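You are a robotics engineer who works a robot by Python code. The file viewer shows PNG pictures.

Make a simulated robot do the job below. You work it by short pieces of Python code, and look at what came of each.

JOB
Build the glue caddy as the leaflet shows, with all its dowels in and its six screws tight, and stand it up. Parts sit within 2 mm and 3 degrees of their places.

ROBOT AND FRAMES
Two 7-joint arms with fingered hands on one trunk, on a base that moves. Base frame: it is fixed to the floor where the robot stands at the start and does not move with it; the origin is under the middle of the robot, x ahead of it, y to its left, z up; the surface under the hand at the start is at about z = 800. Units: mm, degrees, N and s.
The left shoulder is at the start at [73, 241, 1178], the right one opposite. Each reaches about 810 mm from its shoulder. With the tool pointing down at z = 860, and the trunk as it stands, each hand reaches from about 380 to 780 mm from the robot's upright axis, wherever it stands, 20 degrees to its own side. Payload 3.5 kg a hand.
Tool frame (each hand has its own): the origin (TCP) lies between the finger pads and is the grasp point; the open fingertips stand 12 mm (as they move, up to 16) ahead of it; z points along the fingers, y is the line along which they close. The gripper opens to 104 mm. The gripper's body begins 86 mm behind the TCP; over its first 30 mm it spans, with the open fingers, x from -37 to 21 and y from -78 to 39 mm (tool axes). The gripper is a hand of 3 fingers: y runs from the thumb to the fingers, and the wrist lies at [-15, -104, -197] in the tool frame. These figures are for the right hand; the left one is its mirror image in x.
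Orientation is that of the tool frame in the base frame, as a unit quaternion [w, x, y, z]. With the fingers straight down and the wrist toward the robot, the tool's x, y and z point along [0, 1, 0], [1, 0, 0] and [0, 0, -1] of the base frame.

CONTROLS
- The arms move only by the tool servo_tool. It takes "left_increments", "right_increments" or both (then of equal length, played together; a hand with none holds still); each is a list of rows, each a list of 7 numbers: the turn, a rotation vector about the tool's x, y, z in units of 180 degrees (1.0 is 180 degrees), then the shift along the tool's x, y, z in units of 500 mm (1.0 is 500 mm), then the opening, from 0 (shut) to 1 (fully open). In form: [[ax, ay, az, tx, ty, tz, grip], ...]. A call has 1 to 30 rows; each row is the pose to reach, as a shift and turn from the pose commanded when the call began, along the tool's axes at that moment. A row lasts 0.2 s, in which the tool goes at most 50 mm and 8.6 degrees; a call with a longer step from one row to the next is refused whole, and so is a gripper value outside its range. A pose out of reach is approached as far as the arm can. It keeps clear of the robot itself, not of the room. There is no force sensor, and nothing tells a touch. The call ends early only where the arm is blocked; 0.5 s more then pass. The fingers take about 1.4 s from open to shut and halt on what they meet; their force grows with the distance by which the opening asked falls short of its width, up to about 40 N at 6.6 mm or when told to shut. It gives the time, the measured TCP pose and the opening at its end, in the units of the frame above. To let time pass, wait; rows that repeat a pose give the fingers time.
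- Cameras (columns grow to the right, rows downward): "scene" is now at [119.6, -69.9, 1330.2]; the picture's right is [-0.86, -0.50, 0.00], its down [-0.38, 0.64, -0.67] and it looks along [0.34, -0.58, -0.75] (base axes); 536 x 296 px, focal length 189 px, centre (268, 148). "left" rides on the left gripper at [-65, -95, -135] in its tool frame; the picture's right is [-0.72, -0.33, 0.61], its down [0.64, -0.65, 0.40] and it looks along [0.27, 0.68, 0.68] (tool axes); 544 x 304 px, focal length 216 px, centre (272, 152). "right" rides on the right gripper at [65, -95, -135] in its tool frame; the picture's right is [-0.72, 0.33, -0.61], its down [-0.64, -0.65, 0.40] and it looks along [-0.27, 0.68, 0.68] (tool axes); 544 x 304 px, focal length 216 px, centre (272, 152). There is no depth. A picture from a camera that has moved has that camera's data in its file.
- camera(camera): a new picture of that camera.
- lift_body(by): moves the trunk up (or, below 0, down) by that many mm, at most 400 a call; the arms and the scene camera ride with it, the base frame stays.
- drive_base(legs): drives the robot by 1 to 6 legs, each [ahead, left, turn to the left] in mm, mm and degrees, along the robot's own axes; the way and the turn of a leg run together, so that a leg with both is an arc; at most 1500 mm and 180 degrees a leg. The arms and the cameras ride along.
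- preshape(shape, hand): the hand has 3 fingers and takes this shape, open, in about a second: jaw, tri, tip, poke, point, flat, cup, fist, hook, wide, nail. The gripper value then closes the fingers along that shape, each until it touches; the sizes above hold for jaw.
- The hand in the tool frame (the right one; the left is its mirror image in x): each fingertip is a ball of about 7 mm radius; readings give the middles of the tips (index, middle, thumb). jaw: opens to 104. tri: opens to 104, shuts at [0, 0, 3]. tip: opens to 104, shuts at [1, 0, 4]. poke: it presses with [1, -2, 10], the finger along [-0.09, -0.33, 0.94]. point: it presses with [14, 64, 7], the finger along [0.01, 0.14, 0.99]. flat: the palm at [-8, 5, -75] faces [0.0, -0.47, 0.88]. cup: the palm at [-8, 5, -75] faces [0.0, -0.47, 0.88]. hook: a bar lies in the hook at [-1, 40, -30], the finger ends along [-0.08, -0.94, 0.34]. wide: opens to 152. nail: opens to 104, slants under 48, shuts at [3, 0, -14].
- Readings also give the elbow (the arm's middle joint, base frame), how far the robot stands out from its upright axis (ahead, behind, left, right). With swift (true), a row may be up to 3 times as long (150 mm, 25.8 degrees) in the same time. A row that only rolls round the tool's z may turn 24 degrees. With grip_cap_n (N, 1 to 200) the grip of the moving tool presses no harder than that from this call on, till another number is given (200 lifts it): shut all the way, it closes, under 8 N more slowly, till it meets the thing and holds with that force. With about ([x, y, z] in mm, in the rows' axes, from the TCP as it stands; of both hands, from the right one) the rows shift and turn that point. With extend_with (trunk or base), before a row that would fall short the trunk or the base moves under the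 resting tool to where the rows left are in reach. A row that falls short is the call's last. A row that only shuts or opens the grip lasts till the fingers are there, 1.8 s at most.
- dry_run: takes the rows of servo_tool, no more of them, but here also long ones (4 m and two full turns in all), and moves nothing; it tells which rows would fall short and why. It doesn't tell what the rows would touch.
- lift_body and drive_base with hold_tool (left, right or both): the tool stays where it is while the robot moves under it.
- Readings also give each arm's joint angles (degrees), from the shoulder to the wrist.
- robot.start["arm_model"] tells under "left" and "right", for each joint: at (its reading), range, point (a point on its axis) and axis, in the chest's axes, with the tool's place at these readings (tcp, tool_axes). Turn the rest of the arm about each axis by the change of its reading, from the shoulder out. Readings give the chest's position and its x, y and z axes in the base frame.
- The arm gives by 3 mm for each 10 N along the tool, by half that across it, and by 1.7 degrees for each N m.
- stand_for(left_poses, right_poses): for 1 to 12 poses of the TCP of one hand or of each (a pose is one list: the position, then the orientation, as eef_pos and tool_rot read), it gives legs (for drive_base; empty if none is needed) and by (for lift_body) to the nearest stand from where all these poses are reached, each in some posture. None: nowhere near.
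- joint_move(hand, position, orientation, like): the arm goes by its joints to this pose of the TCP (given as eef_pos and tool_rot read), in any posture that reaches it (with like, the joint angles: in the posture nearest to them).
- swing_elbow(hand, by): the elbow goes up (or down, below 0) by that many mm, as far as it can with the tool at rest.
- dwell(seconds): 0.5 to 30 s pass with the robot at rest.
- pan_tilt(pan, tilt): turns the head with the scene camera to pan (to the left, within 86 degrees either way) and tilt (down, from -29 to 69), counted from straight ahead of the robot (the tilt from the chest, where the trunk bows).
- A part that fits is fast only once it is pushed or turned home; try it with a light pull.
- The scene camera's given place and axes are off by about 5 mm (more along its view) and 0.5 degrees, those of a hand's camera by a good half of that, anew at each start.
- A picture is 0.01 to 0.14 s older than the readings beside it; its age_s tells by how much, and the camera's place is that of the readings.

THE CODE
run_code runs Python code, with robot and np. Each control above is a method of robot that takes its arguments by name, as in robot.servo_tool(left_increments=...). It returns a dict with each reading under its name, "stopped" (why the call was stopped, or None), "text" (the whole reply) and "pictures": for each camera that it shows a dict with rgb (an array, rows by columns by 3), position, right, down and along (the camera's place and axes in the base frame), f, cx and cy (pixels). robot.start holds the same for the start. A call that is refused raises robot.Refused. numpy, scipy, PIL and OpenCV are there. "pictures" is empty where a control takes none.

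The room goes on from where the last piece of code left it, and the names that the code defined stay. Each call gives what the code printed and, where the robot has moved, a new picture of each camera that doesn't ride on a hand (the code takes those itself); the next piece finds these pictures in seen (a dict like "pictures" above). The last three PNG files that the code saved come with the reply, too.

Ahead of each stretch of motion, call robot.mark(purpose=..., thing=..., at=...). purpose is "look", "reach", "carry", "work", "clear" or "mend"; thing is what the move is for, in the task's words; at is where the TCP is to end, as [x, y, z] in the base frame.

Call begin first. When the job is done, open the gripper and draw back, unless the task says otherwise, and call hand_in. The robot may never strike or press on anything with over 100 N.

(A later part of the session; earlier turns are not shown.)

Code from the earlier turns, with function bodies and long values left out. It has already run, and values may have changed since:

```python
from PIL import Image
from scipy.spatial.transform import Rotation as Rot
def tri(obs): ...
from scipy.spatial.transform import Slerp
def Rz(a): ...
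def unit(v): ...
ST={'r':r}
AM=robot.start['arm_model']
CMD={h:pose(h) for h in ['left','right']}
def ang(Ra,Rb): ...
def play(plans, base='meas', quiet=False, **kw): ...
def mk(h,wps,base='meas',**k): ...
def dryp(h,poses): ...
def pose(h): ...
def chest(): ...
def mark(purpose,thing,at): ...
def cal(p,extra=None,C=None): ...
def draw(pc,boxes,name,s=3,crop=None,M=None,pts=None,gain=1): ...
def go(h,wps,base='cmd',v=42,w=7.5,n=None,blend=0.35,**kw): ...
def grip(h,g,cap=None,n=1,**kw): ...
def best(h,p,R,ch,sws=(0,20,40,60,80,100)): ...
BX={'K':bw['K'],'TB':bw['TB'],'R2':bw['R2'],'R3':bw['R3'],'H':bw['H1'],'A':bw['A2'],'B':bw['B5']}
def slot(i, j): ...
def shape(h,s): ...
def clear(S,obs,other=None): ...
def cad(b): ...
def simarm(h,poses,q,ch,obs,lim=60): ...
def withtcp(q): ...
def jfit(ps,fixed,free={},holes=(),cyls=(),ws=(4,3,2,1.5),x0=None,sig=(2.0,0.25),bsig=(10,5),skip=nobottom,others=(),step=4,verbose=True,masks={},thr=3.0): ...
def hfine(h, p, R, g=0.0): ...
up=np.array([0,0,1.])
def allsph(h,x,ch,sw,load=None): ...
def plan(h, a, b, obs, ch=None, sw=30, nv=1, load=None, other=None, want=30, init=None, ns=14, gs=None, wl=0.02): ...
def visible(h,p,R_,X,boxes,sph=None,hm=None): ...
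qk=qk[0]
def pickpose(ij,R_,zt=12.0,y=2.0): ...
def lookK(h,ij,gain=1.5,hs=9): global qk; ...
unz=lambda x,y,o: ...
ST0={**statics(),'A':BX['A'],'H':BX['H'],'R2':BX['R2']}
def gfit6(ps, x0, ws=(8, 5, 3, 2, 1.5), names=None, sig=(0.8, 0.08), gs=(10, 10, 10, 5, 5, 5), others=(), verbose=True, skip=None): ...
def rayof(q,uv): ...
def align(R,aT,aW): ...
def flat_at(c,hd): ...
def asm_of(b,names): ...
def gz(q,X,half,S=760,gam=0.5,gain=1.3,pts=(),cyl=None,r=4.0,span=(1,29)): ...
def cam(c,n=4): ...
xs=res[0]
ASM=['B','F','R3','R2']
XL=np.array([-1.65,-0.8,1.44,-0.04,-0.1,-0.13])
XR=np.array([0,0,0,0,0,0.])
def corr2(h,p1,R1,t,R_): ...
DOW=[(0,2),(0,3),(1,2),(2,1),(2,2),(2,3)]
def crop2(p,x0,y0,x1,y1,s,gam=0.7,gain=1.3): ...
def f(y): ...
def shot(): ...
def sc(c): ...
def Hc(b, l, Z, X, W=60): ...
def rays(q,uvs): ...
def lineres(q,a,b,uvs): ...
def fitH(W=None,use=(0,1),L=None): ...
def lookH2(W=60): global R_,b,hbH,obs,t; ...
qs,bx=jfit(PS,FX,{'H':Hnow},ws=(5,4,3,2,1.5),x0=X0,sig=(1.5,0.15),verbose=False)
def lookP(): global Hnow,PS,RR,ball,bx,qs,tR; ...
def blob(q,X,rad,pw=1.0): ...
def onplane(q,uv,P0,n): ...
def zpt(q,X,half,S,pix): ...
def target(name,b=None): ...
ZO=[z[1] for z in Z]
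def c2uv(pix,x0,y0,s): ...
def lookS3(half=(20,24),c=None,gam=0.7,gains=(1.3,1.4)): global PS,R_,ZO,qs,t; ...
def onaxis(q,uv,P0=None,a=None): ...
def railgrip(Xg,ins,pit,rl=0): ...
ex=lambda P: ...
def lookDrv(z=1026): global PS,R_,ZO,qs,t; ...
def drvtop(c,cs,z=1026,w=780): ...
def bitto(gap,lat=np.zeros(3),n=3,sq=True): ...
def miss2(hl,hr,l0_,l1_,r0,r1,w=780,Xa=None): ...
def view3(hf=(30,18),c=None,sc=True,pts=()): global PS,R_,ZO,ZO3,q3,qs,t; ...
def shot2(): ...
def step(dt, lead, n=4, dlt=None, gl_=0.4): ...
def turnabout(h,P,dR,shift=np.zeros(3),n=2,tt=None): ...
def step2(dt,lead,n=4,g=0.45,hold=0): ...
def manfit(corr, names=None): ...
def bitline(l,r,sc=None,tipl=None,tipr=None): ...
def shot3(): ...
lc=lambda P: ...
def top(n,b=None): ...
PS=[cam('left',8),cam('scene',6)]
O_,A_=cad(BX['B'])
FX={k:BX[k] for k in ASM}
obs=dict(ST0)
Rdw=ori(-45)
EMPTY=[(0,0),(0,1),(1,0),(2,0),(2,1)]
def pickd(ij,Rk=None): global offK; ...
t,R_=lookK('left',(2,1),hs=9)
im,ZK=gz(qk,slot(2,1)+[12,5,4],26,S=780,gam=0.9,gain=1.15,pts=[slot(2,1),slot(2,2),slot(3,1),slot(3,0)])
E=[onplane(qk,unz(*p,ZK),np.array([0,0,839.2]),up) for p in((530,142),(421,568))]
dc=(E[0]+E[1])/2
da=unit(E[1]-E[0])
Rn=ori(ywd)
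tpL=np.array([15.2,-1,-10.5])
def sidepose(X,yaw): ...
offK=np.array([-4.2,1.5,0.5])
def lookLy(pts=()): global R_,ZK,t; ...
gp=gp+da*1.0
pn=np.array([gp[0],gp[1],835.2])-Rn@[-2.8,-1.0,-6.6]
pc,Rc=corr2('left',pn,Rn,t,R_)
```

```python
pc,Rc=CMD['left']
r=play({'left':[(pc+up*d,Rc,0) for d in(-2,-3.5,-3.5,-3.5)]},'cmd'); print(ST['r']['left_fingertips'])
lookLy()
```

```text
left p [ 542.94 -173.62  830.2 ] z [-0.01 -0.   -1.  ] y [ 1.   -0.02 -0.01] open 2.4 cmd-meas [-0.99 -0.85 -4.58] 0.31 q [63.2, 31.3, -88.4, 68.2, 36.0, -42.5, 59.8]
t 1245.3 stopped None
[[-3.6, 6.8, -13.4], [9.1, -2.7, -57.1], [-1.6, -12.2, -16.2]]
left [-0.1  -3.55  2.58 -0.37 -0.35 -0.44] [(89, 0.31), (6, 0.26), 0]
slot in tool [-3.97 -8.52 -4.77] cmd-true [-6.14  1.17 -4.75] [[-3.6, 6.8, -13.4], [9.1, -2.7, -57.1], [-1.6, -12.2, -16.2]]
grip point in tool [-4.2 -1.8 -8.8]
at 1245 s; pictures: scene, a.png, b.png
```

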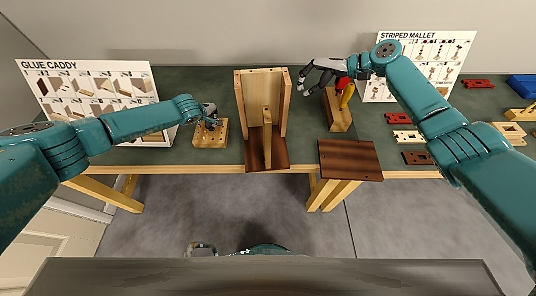

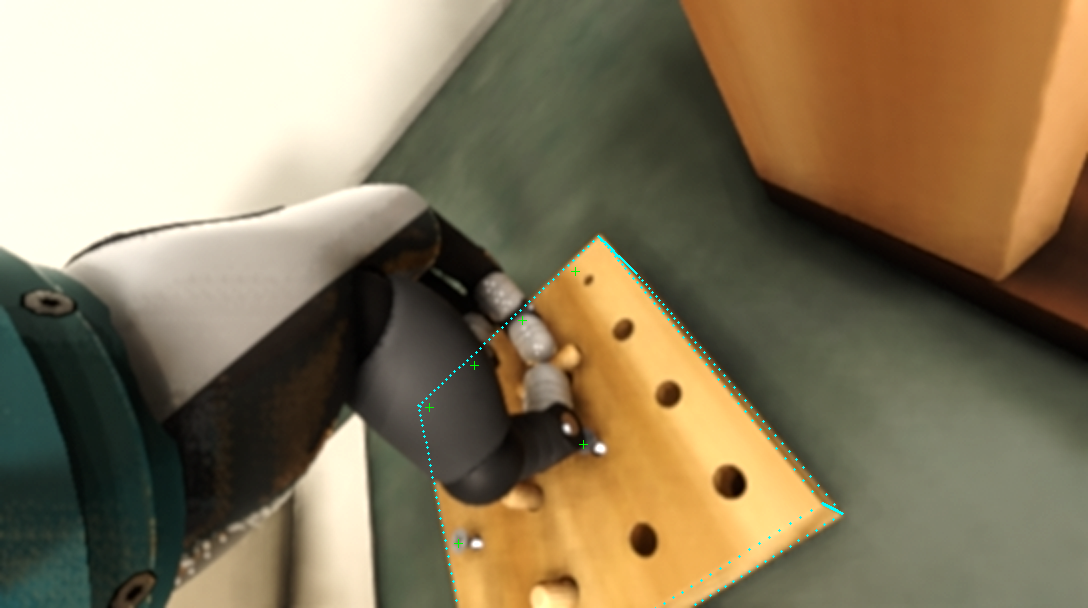

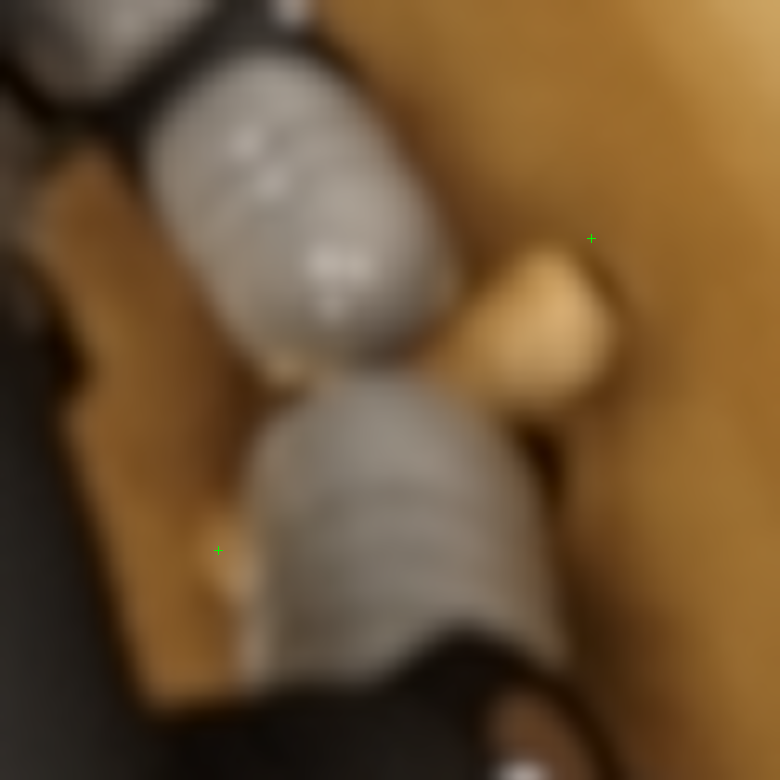

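```python
r=play({'left':[(pc+up*d,Rc,0) for d in(2,8,16,24,32)]},'cmd'); print(ST['r']['left_fingertips'])
p=cam('left',8); Image.fromarray(crop2(p,235,140,325,230,9,0.8,1.2)).save('a.png')
```

```text
left p [ 542.59 -174.09  860.7 ] z [-0. -0. -1.] y [ 1.   -0.02 -0.  ] open 2.5 cmd-meas [-0.63 -0.39  0.42] 0.3 q [65.4, 34.2, -87.1, 74.7, 37.0, -47.2, 59.7]
t 1246.7 stopped None
[[-3.4, 6.5, -12.5], [9.0, -4.3, -53.5], [-2.4, -12.1, -15.0]]
at 1247 s; pictures: scene, a.png
```

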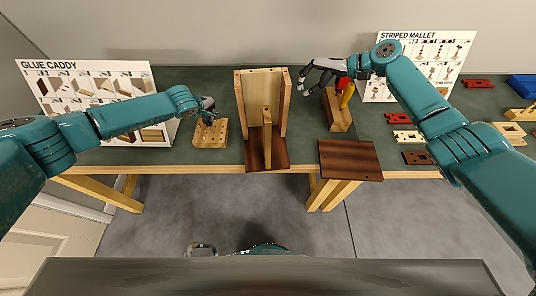

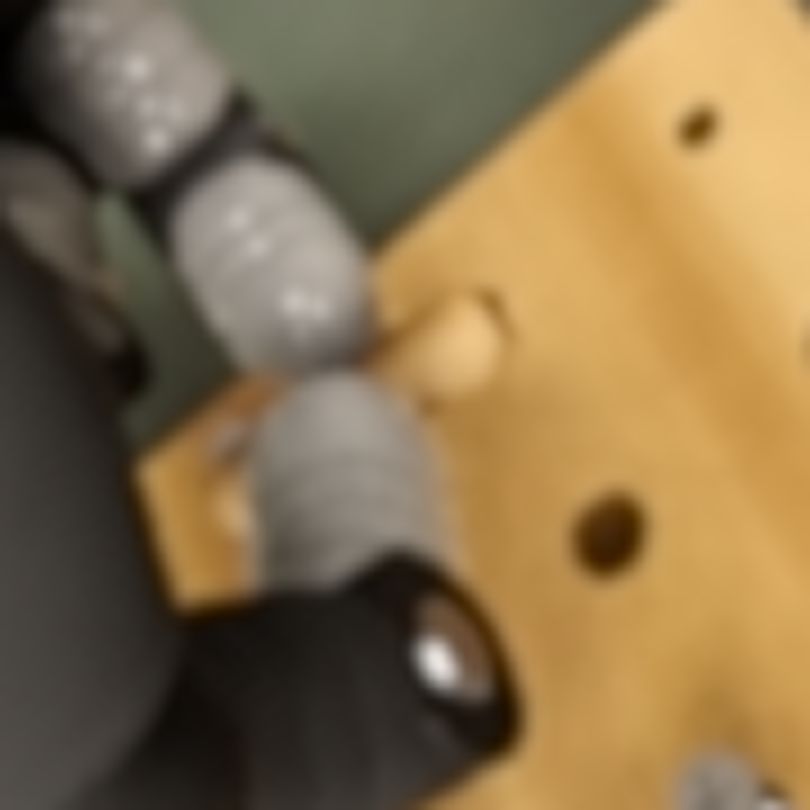

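```python
q=withtcp(cal(p,qk['x'])); t,R_=q['tcp']
Et=[R_.T@(onplane(q,c2uv(px,235,140,9),t+R_@[0,0,-8.3],R_[:,2])-t) for px in((470,342),(232,515))]; print(np.round(Et,1))
axL=unit(Et[1]-Et[0]); tpL=Et[0]+axL*29.5; print(tpL,axL)
z_=Rz(-75)@[1,0,0]; Rs0=np.array([-up,np.cross(z_,-up),z_]).T; Rs=align(Rs0,axL,-up)
ps=top('cL')+up*9-Rs@tpL+[-3,1.5,0]
load=np.array([[*tpL,5],[*Et[0],5]]); othR=allsph('right',(*pose('right'),0.1),chest(),70)[0]
a=(*CMD['left'],0.0); sl=Slerp([0,1],Rot.from_matrix([a[1],Rs]))
WL=plan('left',a,(ps,Rs,0.0),obs,want=25,sw=60,load=load,other=othR,init=[(np.array([545,-185,1000.]),sl(0.4).as_matrix(),0.0),(ps+[0,35,25],sl(0.93).as_matrix(),0.0)],ns=18)
PL=mk('left',WL,'cmd'); simarm('left',PL,np.array(ST['r']['left_joint angles']),chest(),obs); dryp('left',PL)
cl=[round(min(clear(np.vstack([hfine('left',x[0]+x[1]@[0,0,-12],x[1],0.05)[:7],hfine('left',*x)[14:],np.c_[x[0]+load[:,:3]@x[1].T,load[:,3]]]),obs).values())) for x in PL]; print(cl)
```

```text
[[-14.   -5.5  -8.3]
 [ 13.2  -3.5  -8.3]]
[15.39 -3.32 -8.3 ] [1.   0.07 0.  ]
via [([545.0, -185.0, 1000.0], 0), ([548.0, -264.0, 1117.0], 0)] viol 0.0
 n 14 err 0.0 jm 48 [ 38.  36. -45.  92.  56.  -7.  85.] sw 55 elbow [ 160.   15. 1081.] {'Kp': (31, 0), 'F': (26, 13), 'R2': (14, 13)}
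every row is in reach
left fingertips at the last pose, as now bent (base frame): [[407.0, -469.0, 1098.0], [401.0, -427.0, 1085.0], [389.0, -465.0, 1097.0]]
[17, 44, 71, 89, 86, 81, 73, 61, 49, 38, 34, 40, 16, 4]
at 1247 s; pictures: scene
```

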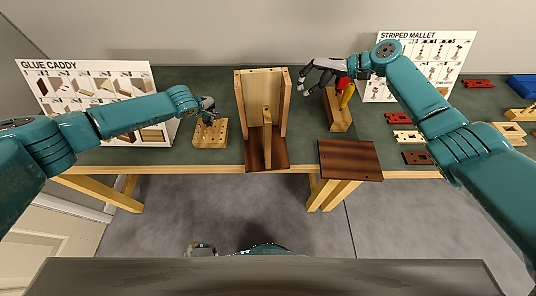

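```python
mark('carry','dowel',ps)
r=play({'left':PL},'cmd'); print('short' in r['text'],ST['r']['left_fingertips'])
def tholes(names): return [(top(n),up,4.2 if n[0]!='s' else 1.6) for n in names]
def lookT(n,tp,ax,first=False,hf=(26,22,12),free=()):
    global qs,PS,ZO,t,R_,XX3,O_,A_,FX
    PS=[cam('left',8),cam('right',10),cam('scene',10)]
    if first:
        XX3=gfit6(PS,[XL,XR,xs],names=ASM); O_,A_=cad(BX['B']); hd_=np.degrees(np.arctan2(-A_[1,1],-A_[0,1])); print(BX['B'][0].round(1),round(hd_,2),A_[2].round(3)); c=O_+A_@[0,105,250]; BX.update(asm_of(flat_at(c,hd_),ASM)); O_,A_=cad(BX['B']); FX={k:BX[k] for k in ASM}
    qs,_=jfit(PS,FX,{},holes=tholes(free),ws=(4,3,2,1.5),x0=XX3,sig=(2,0.15),verbose=True); XX3=[q['x'] for q in qs]; t,R_=qs[0]['tcp']; X=top(n)
    print('no slip: tip-hole',(t+R_@tp-X).round(2),'axis',(R_@ax).round(3),'cmd-true',(CMD['left'][0]-t).round(2),ST['r']['left_fingertips'])
    Z=[gz(q,X+up*10,k,S=520,pts=[X],gam=0.7,gain=1.25,cyl=(t+R_@tp,R_@ax)) for q,k in zip(qs,hf)]; ZO=[z[1] for z in Z]
    Image.fromarray(np.hstack([z[0] for z in Z])).save('a.png')
lookT('cL',tpL,axL,first=True)
Image.fromarray(np.vstack([draw(p,FX,None,2,gain=1.1) for p in qs[:2]])).save('b.png')
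```

```text
left p [ 547.72 -300.04 1093.9 ] z [ 0.26 -0.96  0.01] y [ 0.96  0.26 -0.07] open 2.5 cmd-meas [-0.04  0.7  -1.59] 0.61 q [38.3, 35.3, -45.4, 91.9, 53.7, -6.5, 87.3]
t 1250.0 stopped None
False [[-3.4, 6.5, -12.5], [9.0, -4.3, -53.5], [-2.4, -12.1, -15.0]]
assembly moved [ 0.95 -0.11 -1.2   0.1   0.04  0.  ]
[ 468.1 -373.6  808. ] 6.03 [0. 0. 1.]
left [-0.52 -2.47  0.19  0.07  0.    0.  ] [(53, 0.17), 0, 0]
right [ 0.74  0.64 -1.55 -0.05 -0.03 -0.04] [(381, 0.27), 0, 0]
scene [-0.49 -1.24 -0.58 -0.01  0.03  0.02] [(189, 0.19), 0, 0]
no slip: tip-hole [-2.39  2.94 10.82] axis [ 0.   -0.01 -1.  ] cmd-true [-1.72 -1.01 -1.89] [[-3.4, 6.5, -12.5], [9.0, -4.3, -53.5], [-2.4, -12.1, -15.0]]
at 1250 s; pictures: scene, a.png, b.png
```

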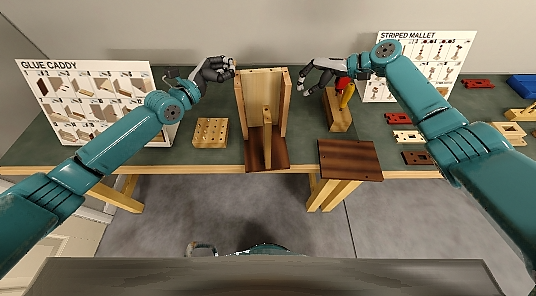

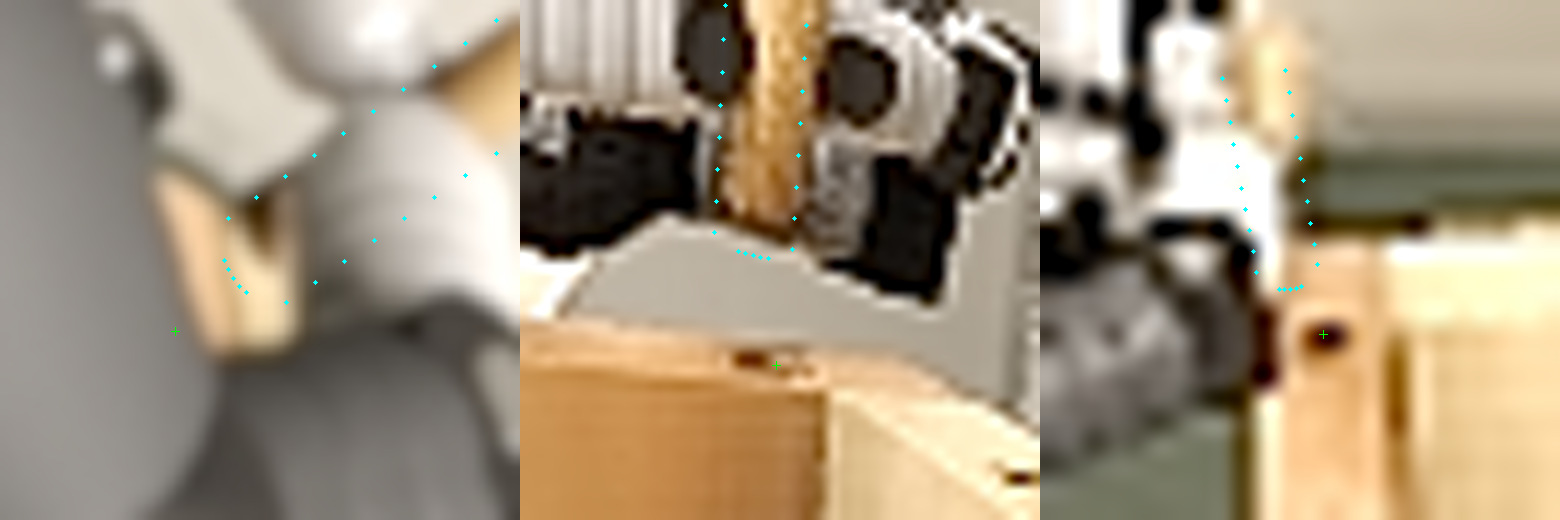

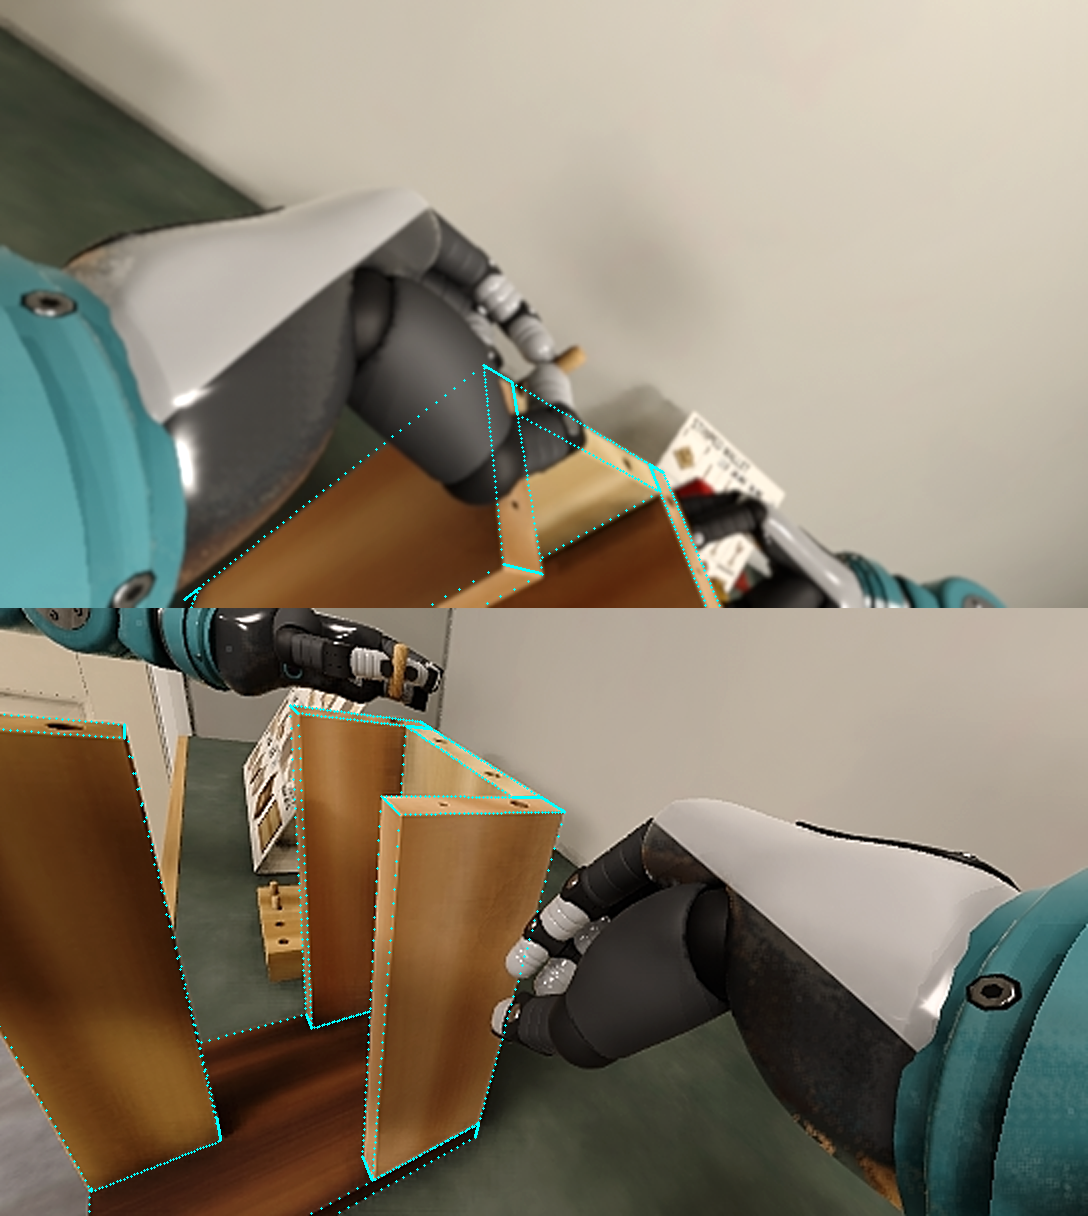

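```python
X=top('cL'); Z=[gz(q,X+up*24,k,S=520,gam=g_,gain=1.05) for q,k,g_ in zip(qs,(26,24,12),(0.9,0.9,1.3))]; ZO=[z[1] for z in Z]
Image.fromarray(np.hstack([z[0] for z in Z])).save('a.png')
```

```text
at 1250 s; pictures: a.png
```

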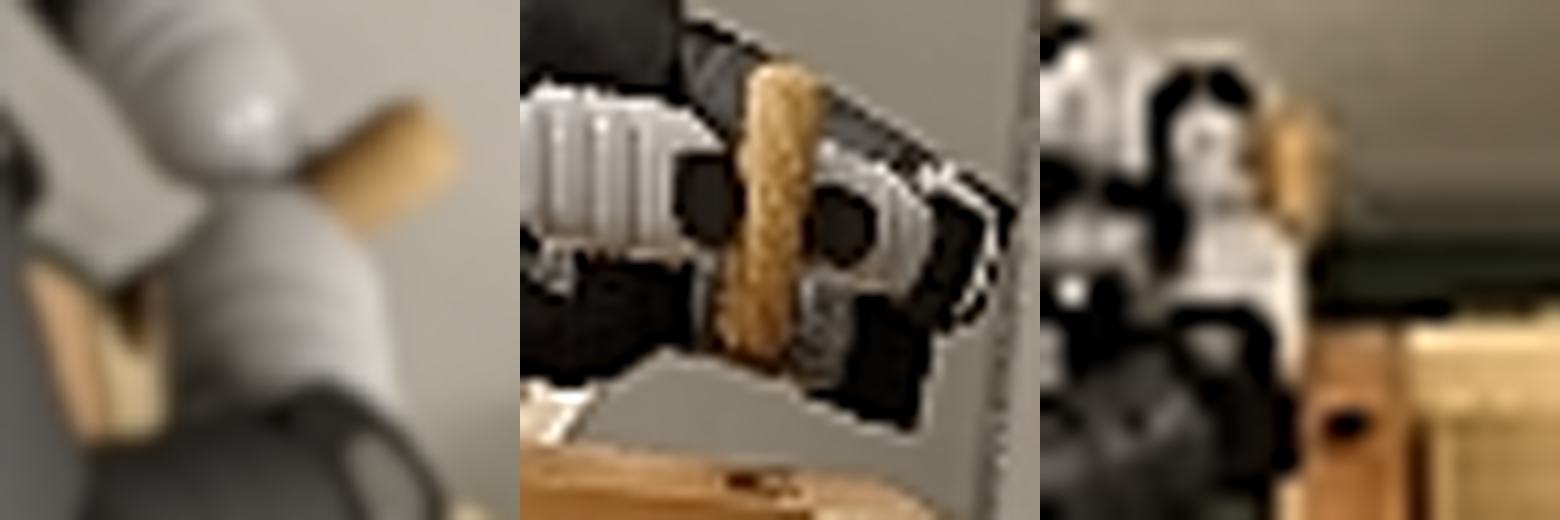

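```python
U=lambda k,p:unz(*p,ZO[k])
for ks in((0,1),(1,2),(0,1,2)):
    pts_={0:(436,133),1:(267,72),2:(252,115)}; Xt,e=tri([(qs[k],*U(k,pts_[k])) for k in ks]); print(ks,(Xt-X).round(1),'tool',(R_.T@(Xt-t)).round(1),np.round(e,1).tolist())
Xh_,e=tri([(qs[1],*U(1,(246,484))),(qs[2],*U(2,(307,424)))]); print('hole',(Xh_-X).round(1),e)
pn_=lambda k,a,b:unit(np.cross(rayof(qs[k],U(k,a)),rayof(qs[k],U(k,b))))
n0=pn_(0,(436,133),(337,205)); n1=pn_(1,(267,72),(232,358)); n2=pn_(2,(252,115),(262,215))
for a_,b_ in((n0,n1),(n2,n1)):
    d=unit(np.cross(a_,b_)); d*=-np.sign(d[2]); print(d.round(3),(R_.T@d).round(3))
```

```text
(0, 1) [-0.5  1.1 43. ] tool [-16.8  -4.3  -5.8] [[0.6, -0.6], [-0.2, 0.5]]
(1, 2) [-0.2  0.6 44. ] tool [-17.8  -4.1  -5.2] [[0.2, -0.3], [-0.0, 0.2]]
(0, 1, 2) [-0.2  0.8 43.4] tool [-17.2  -4.   -5.4] [[1.1, -1.0], [0.2, 0.3], [-0.0, 0.4]]
hole [-0.3 -0.3  0.1] [array([-0.2,  0.2]), array([-0. , -0.1])]
[-0.05  0.04 -1.  ] [ 1.    0.03 -0.06]
[-0.05  0.05 -1.  ] [ 1.    0.03 -0.07]
at 1250 s; pictures: none, as the robot has not moved
```

```python
axL=R_.T@unit(np.array([-0.05,0.045,-1])); tpL=R_.T@(X+[-0.3,0.9,43.4]-t)+axL*30; print(tpL)
def dowto(n,tp,ax,hgt,lat=(0,0),nr=3,sq=True):
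    dR=Rot.align_vectors([-up],[R_@ax])[0].as_matrix() if sq else np.eye(3); R1=dR@R_; p1=top(n)+[lat[0],lat[1],hgt]-R1@tp
    pc,Rc=corr2('left',p1,R1,t,R_); r=go('left',[(pc,Rc,0.0)],n=nr,quiet=True)
dowto('cL',tpL,axL,2.2,lat=(-0.2,-0.2))
lookT('cL',tpL,axL,hf=(30,20,12))
```

```text
[12.73 -3.12 -7.45]
left [ 0.28 -1.09  3.66 -0.    0.05 -0.05] [(52, 0.14), 0, 0]
right [ 0.45  0.21 -1.2  -0.09 -0.03 -0.06] [(376, 0.28), 0, 0]
scene [-1.01 -1.2  -0.77 -0.01  0.05 -0.03] [(186, 0.19), 0, 0]
no slip: tip-hole [ 1.47 -1.92  1.74] axis [ 0.    0.01 -1.  ] cmd-true [-3.35  0.87 -1.38] [[-3.4, 6.5, -12.5], [9.0, -4.3, -53.5], [-2.4, -12.1, -15.0]]
at 1251 s; pictures: scene, a.png
```

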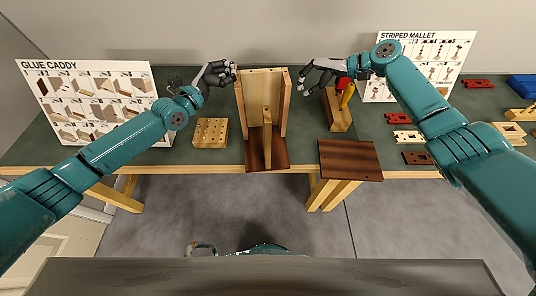

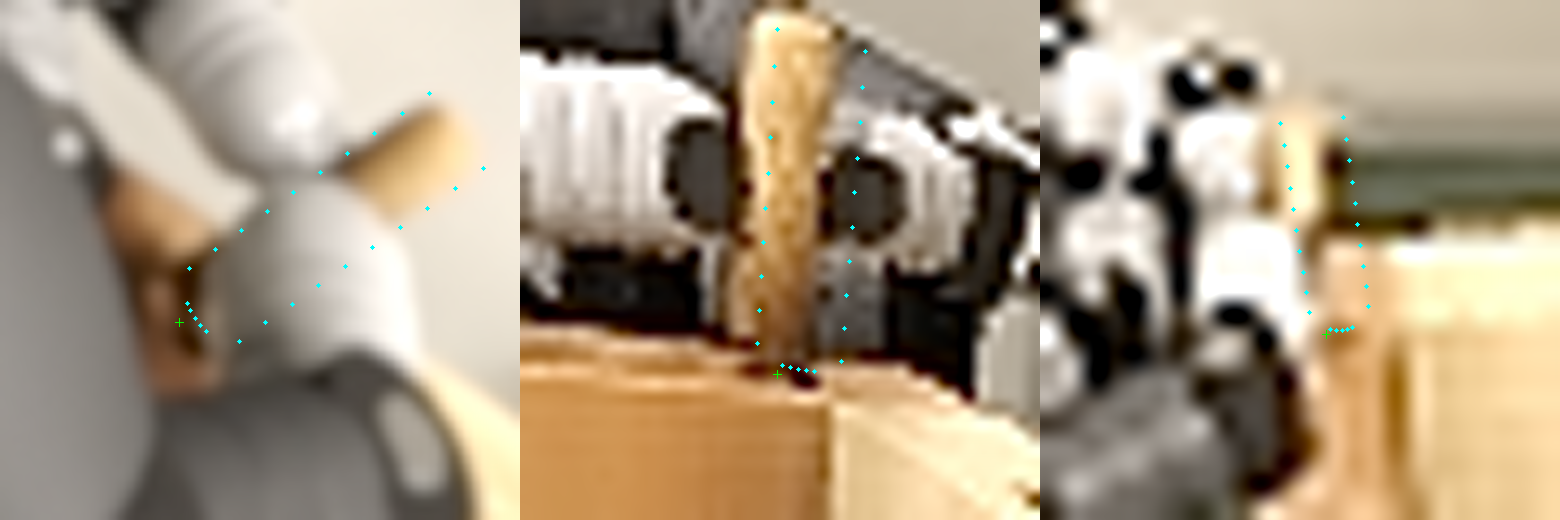

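```python
pc,Rc=CMD['left']; c0=pc+[0.9,-0.3,0]
r=play({'left':[(c0+up*d,Rc,0) for d in(-0.5,-2.5,-5,-7.5,-9)]},'cmd')
lookT('cL',tpL,axL,hf=(30,20,12))
```

```text
left p [ 548.56 -302.18 1075.5 ] z [ 0.25 -0.97  0.06] y [ 0.97  0.25 -0.03] open 2.4 cmd-meas [ 0.97  0.67 -2.93] 0.5 q [41.9, 36.3, -55.1, 86.4, 55.8, 5.8, 88.0]
t 1252.4 stopped None
left [-0.04 -2.07  1.97  0.03 -0.02 -0.02] [(56, 0.16), 0, 0]
right [ 0.48  0.35 -1.49 -0.07 -0.02 -0.04] [(380, 0.3), 0, 0]
scene [-0.94 -1.2  -1.05 -0.02  0.04  0.05] [(187, 0.2), 0, 0]
no slip: tip-hole [ 2.14 -3.02 -4.83] axis [ 0.    0.01 -1.  ] cmd-true [-3.12  1.63 -3.82] [[-3.4, 6.5, -12.5], [9.0, -4.3, -53.5], [-3.0, -12.0, -15.4]]
at 1252 s; pictures: scene, a.png
```

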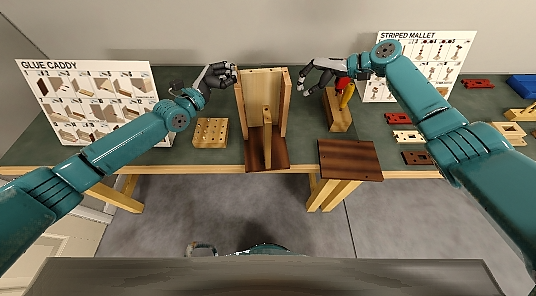

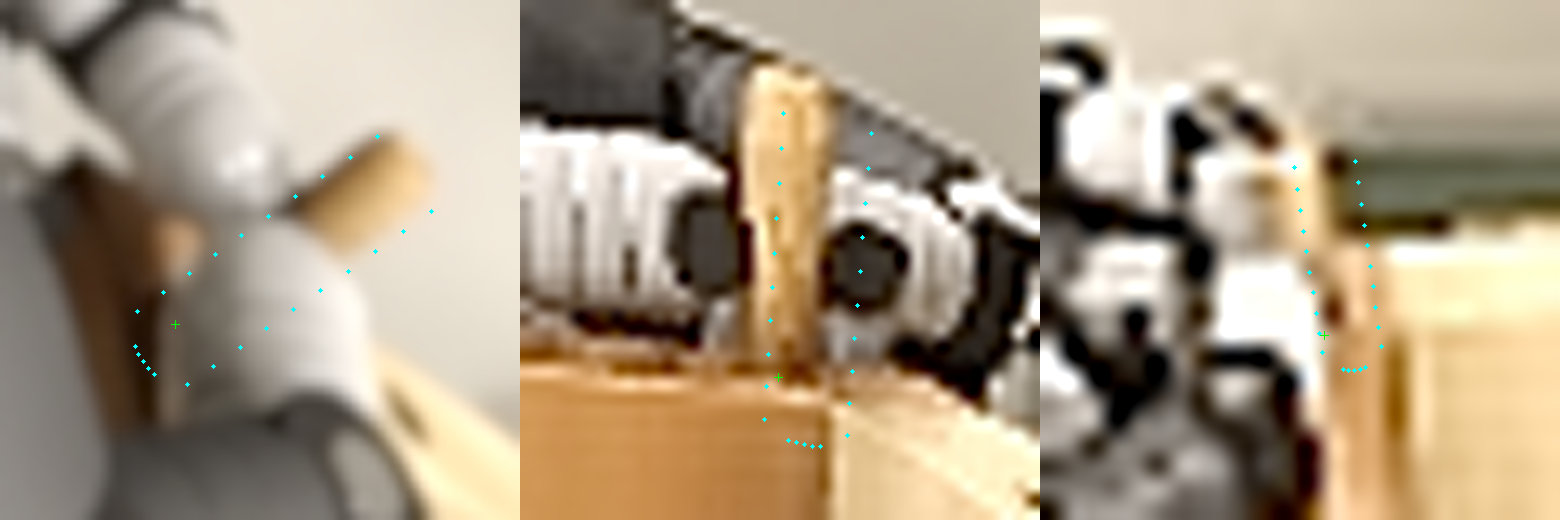

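```python
import linecache,re
ks=sorted([k for k in linecache.cache if re.fullmatch(r'code\d+',str(k))],key=lambda k:int(k[4:])); print(len(ks),ks[:3],ks[-3:])
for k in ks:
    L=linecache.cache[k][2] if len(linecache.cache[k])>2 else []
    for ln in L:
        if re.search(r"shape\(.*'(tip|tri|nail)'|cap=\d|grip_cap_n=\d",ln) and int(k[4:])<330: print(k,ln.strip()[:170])
```

```text
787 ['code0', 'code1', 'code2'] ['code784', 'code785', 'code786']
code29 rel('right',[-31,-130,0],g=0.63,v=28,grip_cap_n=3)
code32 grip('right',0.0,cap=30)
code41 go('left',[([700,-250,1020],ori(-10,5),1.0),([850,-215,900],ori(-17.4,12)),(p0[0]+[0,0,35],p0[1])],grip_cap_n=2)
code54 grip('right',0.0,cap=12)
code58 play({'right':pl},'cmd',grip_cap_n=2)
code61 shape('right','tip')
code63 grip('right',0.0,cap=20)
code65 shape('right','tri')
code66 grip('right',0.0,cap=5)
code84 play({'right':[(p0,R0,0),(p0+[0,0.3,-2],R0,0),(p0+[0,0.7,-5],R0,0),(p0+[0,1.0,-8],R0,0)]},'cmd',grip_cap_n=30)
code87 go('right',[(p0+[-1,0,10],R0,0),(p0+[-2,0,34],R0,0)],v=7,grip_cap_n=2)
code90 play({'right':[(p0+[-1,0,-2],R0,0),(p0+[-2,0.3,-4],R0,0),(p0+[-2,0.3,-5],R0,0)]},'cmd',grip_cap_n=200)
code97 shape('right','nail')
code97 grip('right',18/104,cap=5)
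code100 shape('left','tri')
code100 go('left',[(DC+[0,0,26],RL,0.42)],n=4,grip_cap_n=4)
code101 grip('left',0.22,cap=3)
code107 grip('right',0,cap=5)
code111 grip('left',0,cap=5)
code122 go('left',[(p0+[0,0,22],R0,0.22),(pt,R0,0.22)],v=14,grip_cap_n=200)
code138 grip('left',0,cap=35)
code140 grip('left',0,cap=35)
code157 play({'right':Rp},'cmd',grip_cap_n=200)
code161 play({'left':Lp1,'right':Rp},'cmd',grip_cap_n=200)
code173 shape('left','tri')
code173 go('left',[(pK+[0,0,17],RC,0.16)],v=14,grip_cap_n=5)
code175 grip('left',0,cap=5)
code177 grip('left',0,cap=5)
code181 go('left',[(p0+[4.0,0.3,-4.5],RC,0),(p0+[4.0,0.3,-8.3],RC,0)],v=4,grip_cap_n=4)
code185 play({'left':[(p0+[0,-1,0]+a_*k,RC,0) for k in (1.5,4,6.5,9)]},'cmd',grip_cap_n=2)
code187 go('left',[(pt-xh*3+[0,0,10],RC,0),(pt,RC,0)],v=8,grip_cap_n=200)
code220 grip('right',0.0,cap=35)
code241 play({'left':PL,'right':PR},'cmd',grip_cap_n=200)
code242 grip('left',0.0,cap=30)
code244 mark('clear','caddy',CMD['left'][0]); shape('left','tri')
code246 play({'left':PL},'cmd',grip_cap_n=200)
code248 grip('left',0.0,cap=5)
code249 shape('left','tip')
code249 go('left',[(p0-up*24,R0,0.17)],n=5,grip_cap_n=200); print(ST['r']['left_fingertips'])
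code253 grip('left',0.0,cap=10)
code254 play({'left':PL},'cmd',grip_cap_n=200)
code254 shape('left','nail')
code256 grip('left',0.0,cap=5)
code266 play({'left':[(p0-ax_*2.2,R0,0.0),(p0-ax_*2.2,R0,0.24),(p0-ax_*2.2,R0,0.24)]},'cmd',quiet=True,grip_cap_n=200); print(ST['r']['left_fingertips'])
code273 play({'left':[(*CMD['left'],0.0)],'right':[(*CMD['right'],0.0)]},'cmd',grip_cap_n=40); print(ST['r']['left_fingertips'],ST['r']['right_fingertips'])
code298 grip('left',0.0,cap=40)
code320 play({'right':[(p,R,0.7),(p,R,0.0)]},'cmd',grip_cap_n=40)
at 1252 s; pictures: none, as the robot has not moved
```

```python
mark('clear','dowel',CMD['left'][0]+[0,40,10])
grip('left',0.27)
obs=dict(ST0); obs.update(FX); obs['dcL']=(top('cL')+up*14,np.eye(3),(9,9,28))
pl,Rl0=CMD['left']; s1=(pl-Rl0[:,2]*32+up*6,Rl0,0.27); offK=np.array([-4.3,2.5,0]); pre=(pickpose((2,3),Rdw,12.5,y=0)+up*52+offK,Rdw,0.27); sl=Slerp([0,1],Rot.from_matrix([Rl0,Rdw]))
WL=plan('left',s1,pre,obs,want=28,sw=60,init=[(np.array([535,-185,1030.]),sl(0.5).as_matrix(),0.27)],ns=14)
PL=mk('left',[s1]+WL,'cmd'); simarm('left',PL,np.array(ST['r']['left_joint angles']),chest(),obs); dryp('left',PL)
cl=[round(min(clear(hfine('left',x[0]-x[1][:,2]*8,x[1],x[2]),obs).values())) for x in PL]; print(cl); assert min(cl[1:])>5
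mark('reach','dowel',pickpose((2,3),Rdw,12.5))
r=play({'left':PL},'cmd'); shape('left','tip')
r=go('left',[(pre[0]-up*24,Rdw,0.17)],n=6)
t,R_=lookK('left',(2,3),hs=14)
pr_=cal(cam('right',6),XX3[1]); Image.fromarray(gz(pr_,top('cL')+up*12,20,S=520,gam=0.8,gain=1.1,pts=[top('cL'),top('cL')+up*27])[0]).save('c.png')
```

```text
left p [ 548.64 -301.83 1075.  ] z [ 0.26 -0.97  0.05] y [ 0.97  0.25 -0.04] open 29.8 cmd-meas [ 0.89  0.31 -2.43] 0.29 q [41.9, 36.3, -55.1, 86.4, 55.9, 5.5, 88.1]
t 1255.1 stopped None
tips [[-2.1, 20.8, -13.0], [9.0, -3.0, -48.1], [-1.7, -23.8, -15.2]]
via [([535.0, -185.0, 1030.0], 0)] viol 0.0
 n 17 err 0.0 jm 6 [  97.   34. -141.   65.  -11.   21.  110.] sw 136 elbow [ 258.   11. 1273.] {'leaflet': (58, 16), 'Kp': (55, 16), 'F': (38, 0), 'R2': (6, 0), 'dcL': (24, 0)}
every row is in reach
left fingertips at the last pose, as now bent (base frame): [[461.0, -327.0, 911.0], [461.0, -300.0, 946.0], [443.0, -286.0, 912.0]]
[3, 19, 32, 41, 50, 59, 68, 77, 85, 88, 84, 79, 75, 72, 69, 55, 48]
left p [ 534.89 -117.44  901.2 ] z [ 0. -0. -1.] y [ 0.71 -0.71  0.  ] open 28.8 cmd-meas [-0.6   0.47 -1.5 ] 0.16 q [93.6, 36.6, -133.4, 64.5, -26.0, 21.9, 119.9]
t 1259.0 stopped None
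tip 99.0 [[-0.3, 56.7, 3.1], [9.1, -3.0, -46.8], [-1.2, -57.8, 1.9]]
left p [ 535.33 -119.09  876.2 ] z [ 0. -0. -1.] y [ 0.71 -0.71  0.  ] open 21.9 cmd-meas [-1.04  2.12 -0.5 ] 0.27 q [88.4, 35.3, -130.2, 60.0, -25.1, 22.2, 116.7]
t 1261.6 stopped None
left [-0.51 -1.69  2.99 -0.32 -0.2  -0.44] [(89, 0.19), (10, 0.15), 0]
slot in tool [ 0.16 -1.66 40.43] cmd-true [-5.23  3.58  0.05] [[0.3, 17.9, 4.4], [8.0, -3.0, -46.9], [0.0, -20.2, 3.2]]
at 1262 s; pictures: scene, a.png, b.png, c.png
```

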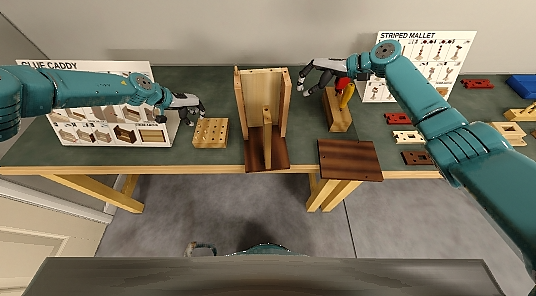

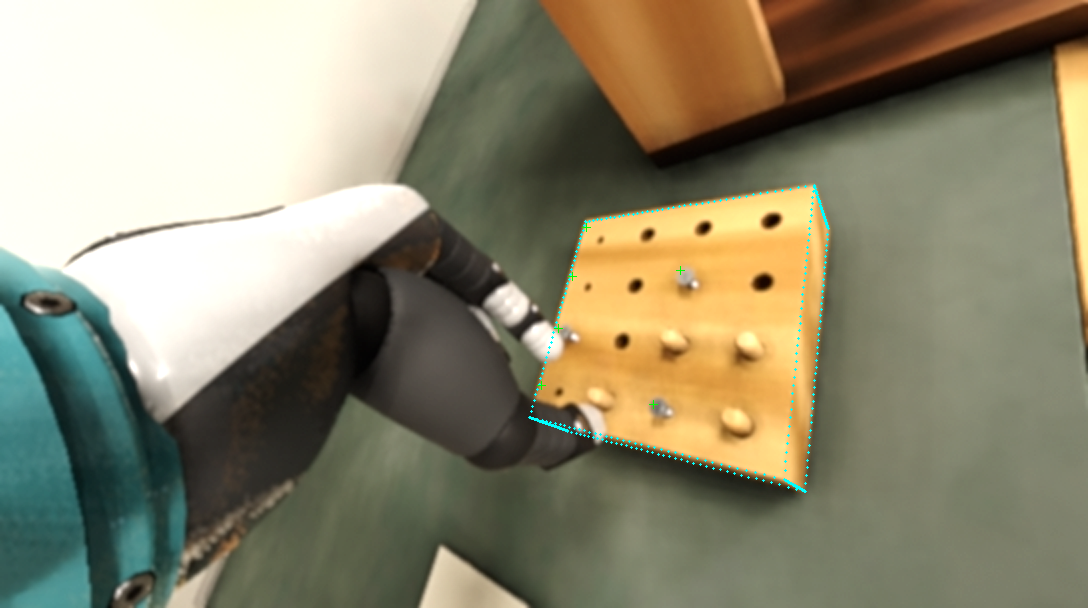

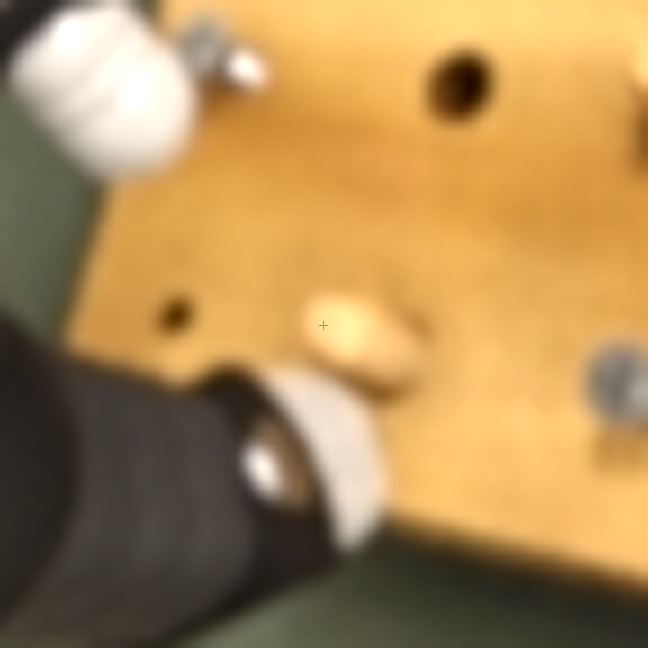

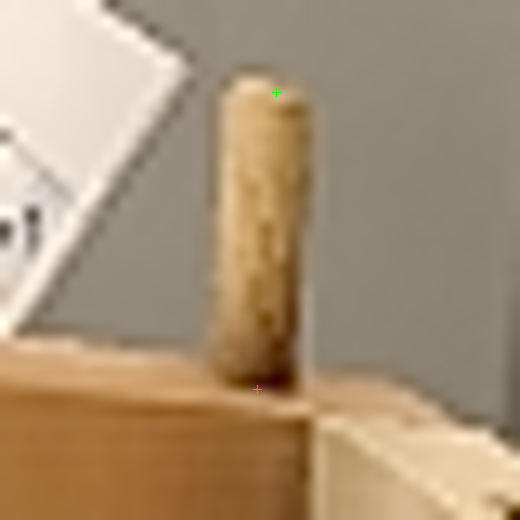

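```python
def pick1(ij,Rk=None):
    global offK,t,R_
    Rk=Rdw if Rk is None else Rk; t,R_=qk['tcp']; offK=CMD['left'][0]-t
    pc,Rc=corr2('left',pickpose(ij,Rk,12.0,y=-1.0),Rk,t,R_)
    go('left',[(pc+up*15,Rc,0.17),(pc,Rc,0.17)],n=4,quiet=True)
    t,R_=lookK('left',ij,hs=14); return R_.T@(slot(*ij)-t)
e=pick1((2,3))
```

```text
left [-0.1  -1.18  4.23 -0.4  -0.18 -0.5 ] [(91, 0.21), (10, 0.14), 0]
slot in tool [ 0.42  0.18 12.34] cmd-true [-4.05  2.98 -0.28] [[-0.8, 15.2, 4.9], [9.4, -3.0, -46.5], [-0.8, -16.9, 3.5]]
at 1263 s; pictures: scene, a.png, b.png
```

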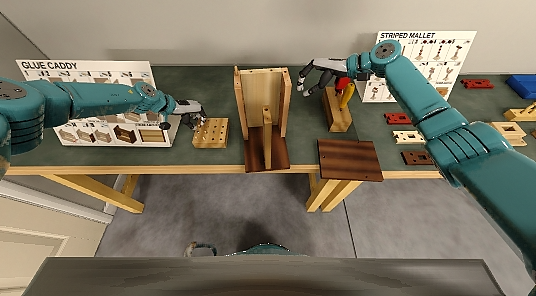

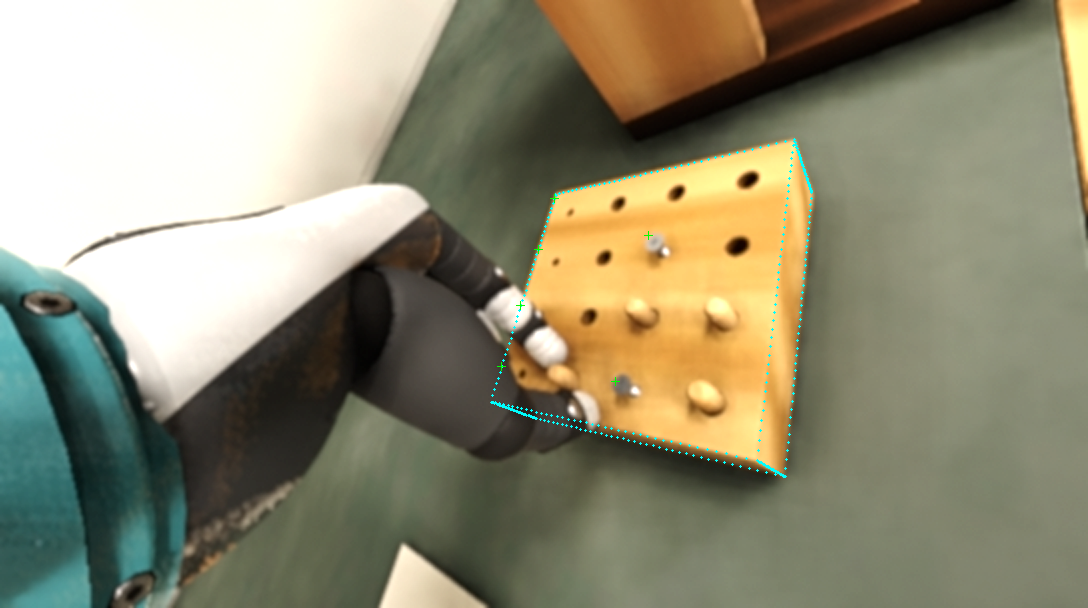

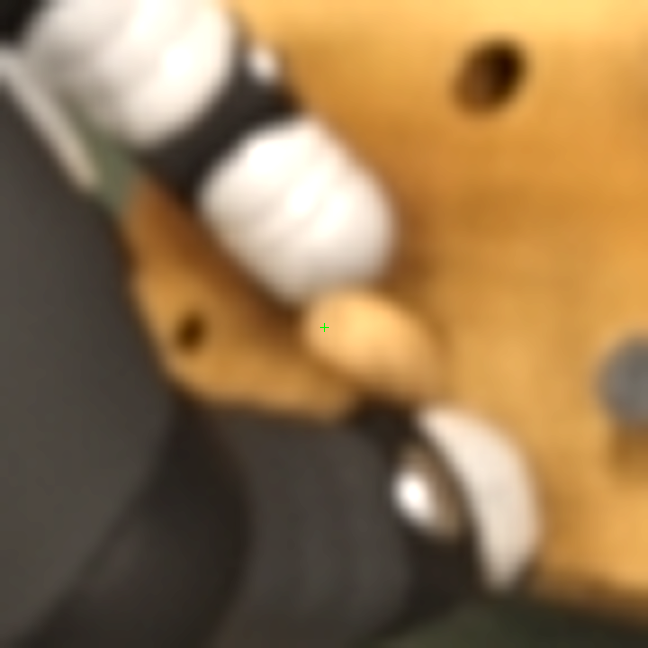

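```python
def pick2(ij,nxt):
    pc,Rc=CMD['left']
    r=grip('left',0.0,cap=5,quiet=True)
    mark('carry','dowel',top(nxt)+up*20)
    r=play({'left':[(pc+up*d,Rc,0) for d in(3,10,18,27,36)]},'cmd',quiet=True); print(r['left_opening'],r['left_fingertips'])
    EMPTY.append(ij); DOW.remove(ij)
    p=cam('left',6); Image.fromarray(crop2(p,240,140,340,240,7,0.8,1.2)).save('a.png')
pick2((2,3),'fL')
```

```text
tips [[-0.7, 8.4, 4.8], [9.4, -3.0, -46.5], [0.4, -11.0, 3.6]]
0.3 [[-0.8, 7.8, 5.0], [9.1, -3.6, -52.8], [-0.3, -10.0, 3.1]]
at 1265 s; pictures: scene, a.png
```

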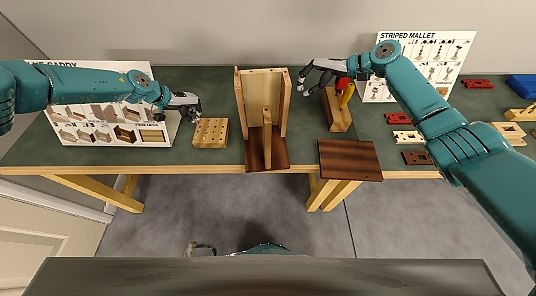

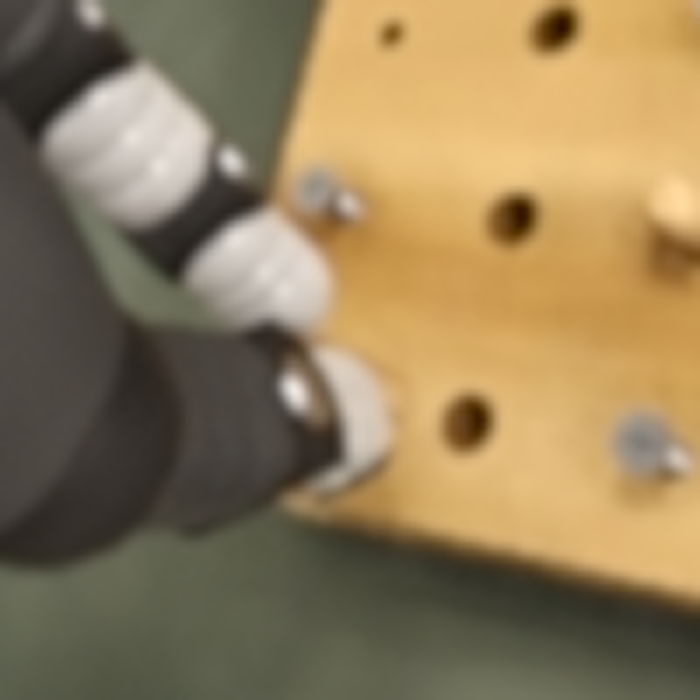

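```python
tpL=np.array([-0.5,-1.5,28.0]); axL=np.array([0,0,1.])
def planD(n,hgt=8,off=(-2,0.5,-1)):
    global PL,obs
    ps=top(n)+up*hgt-Rdw@tpL+off; load=np.array([[*tpL,5],[*(tpL-axL*14),5]]); othR=allsph('right',(*pose('right'),0.1),chest(),70)[0]
    a=(*CMD['left'],0.0); v1=np.array([a[0][0]*0.7+ps[0]*0.3,-185,1085.]); v2=np.array([ps[0]-6,ps[1]+45,1152.])
    WL=plan('left',a,(ps,Rdw,0.0),obs,want=20,sw=80,load=load,other=othR,init=[(v1,Rdw,0.0),(v2,Rdw,0.0)],ns=18)
    PL=mk('left',WL,'cmd'); simarm('left',PL,np.array(ST['r']['left_joint angles']),chest(),obs); dryp('left',PL)
    print([round(min(clear(np.vstack([hfine('left',*x),np.c_[x[0]+load[:,:3]@x[1].T,load[:,3]]]),obs).values())) for x in PL])
planD('fL'); print(ST['r']['left_joint angles'],AM['left']['range'])
```

```text
via [([542.0, -184.0, 1086.0], 0), ([558.0, -311.0, 1163.0], 0)] viol 0.1
 n 12 err 0.0 jm 1 [ 123.    7. -145.   69.  -24.   27.  157.] sw 146 elbow [ 273. -122. 1410.] {'Kp': (58, 0), 'F': (39, 11), 'R2': (41, 11), 'dcL': (18, 11)}
every row is in reach
left fingertips at the last pose, as now bent (base frame): [[399.0, -523.0, 1101.0], [404.0, -509.0, 1159.0], [393.0, -506.0, 1103.0]]
[21, 58, 94, 84, 76, 64, 49, 32, 19, 26, 18, 2]
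[90.4, 35.5, -131.8, 61.3, -25.6, 22.6, 117.9] [[-66.0, 170.0], [-23.0, 147.0], [-147.0, 147.0], [2.0, 144.0], [-164.0, 164.0], [-115.0, 115.0], [-172.0, 172.0]]
at 1265 s; pictures: scene
```

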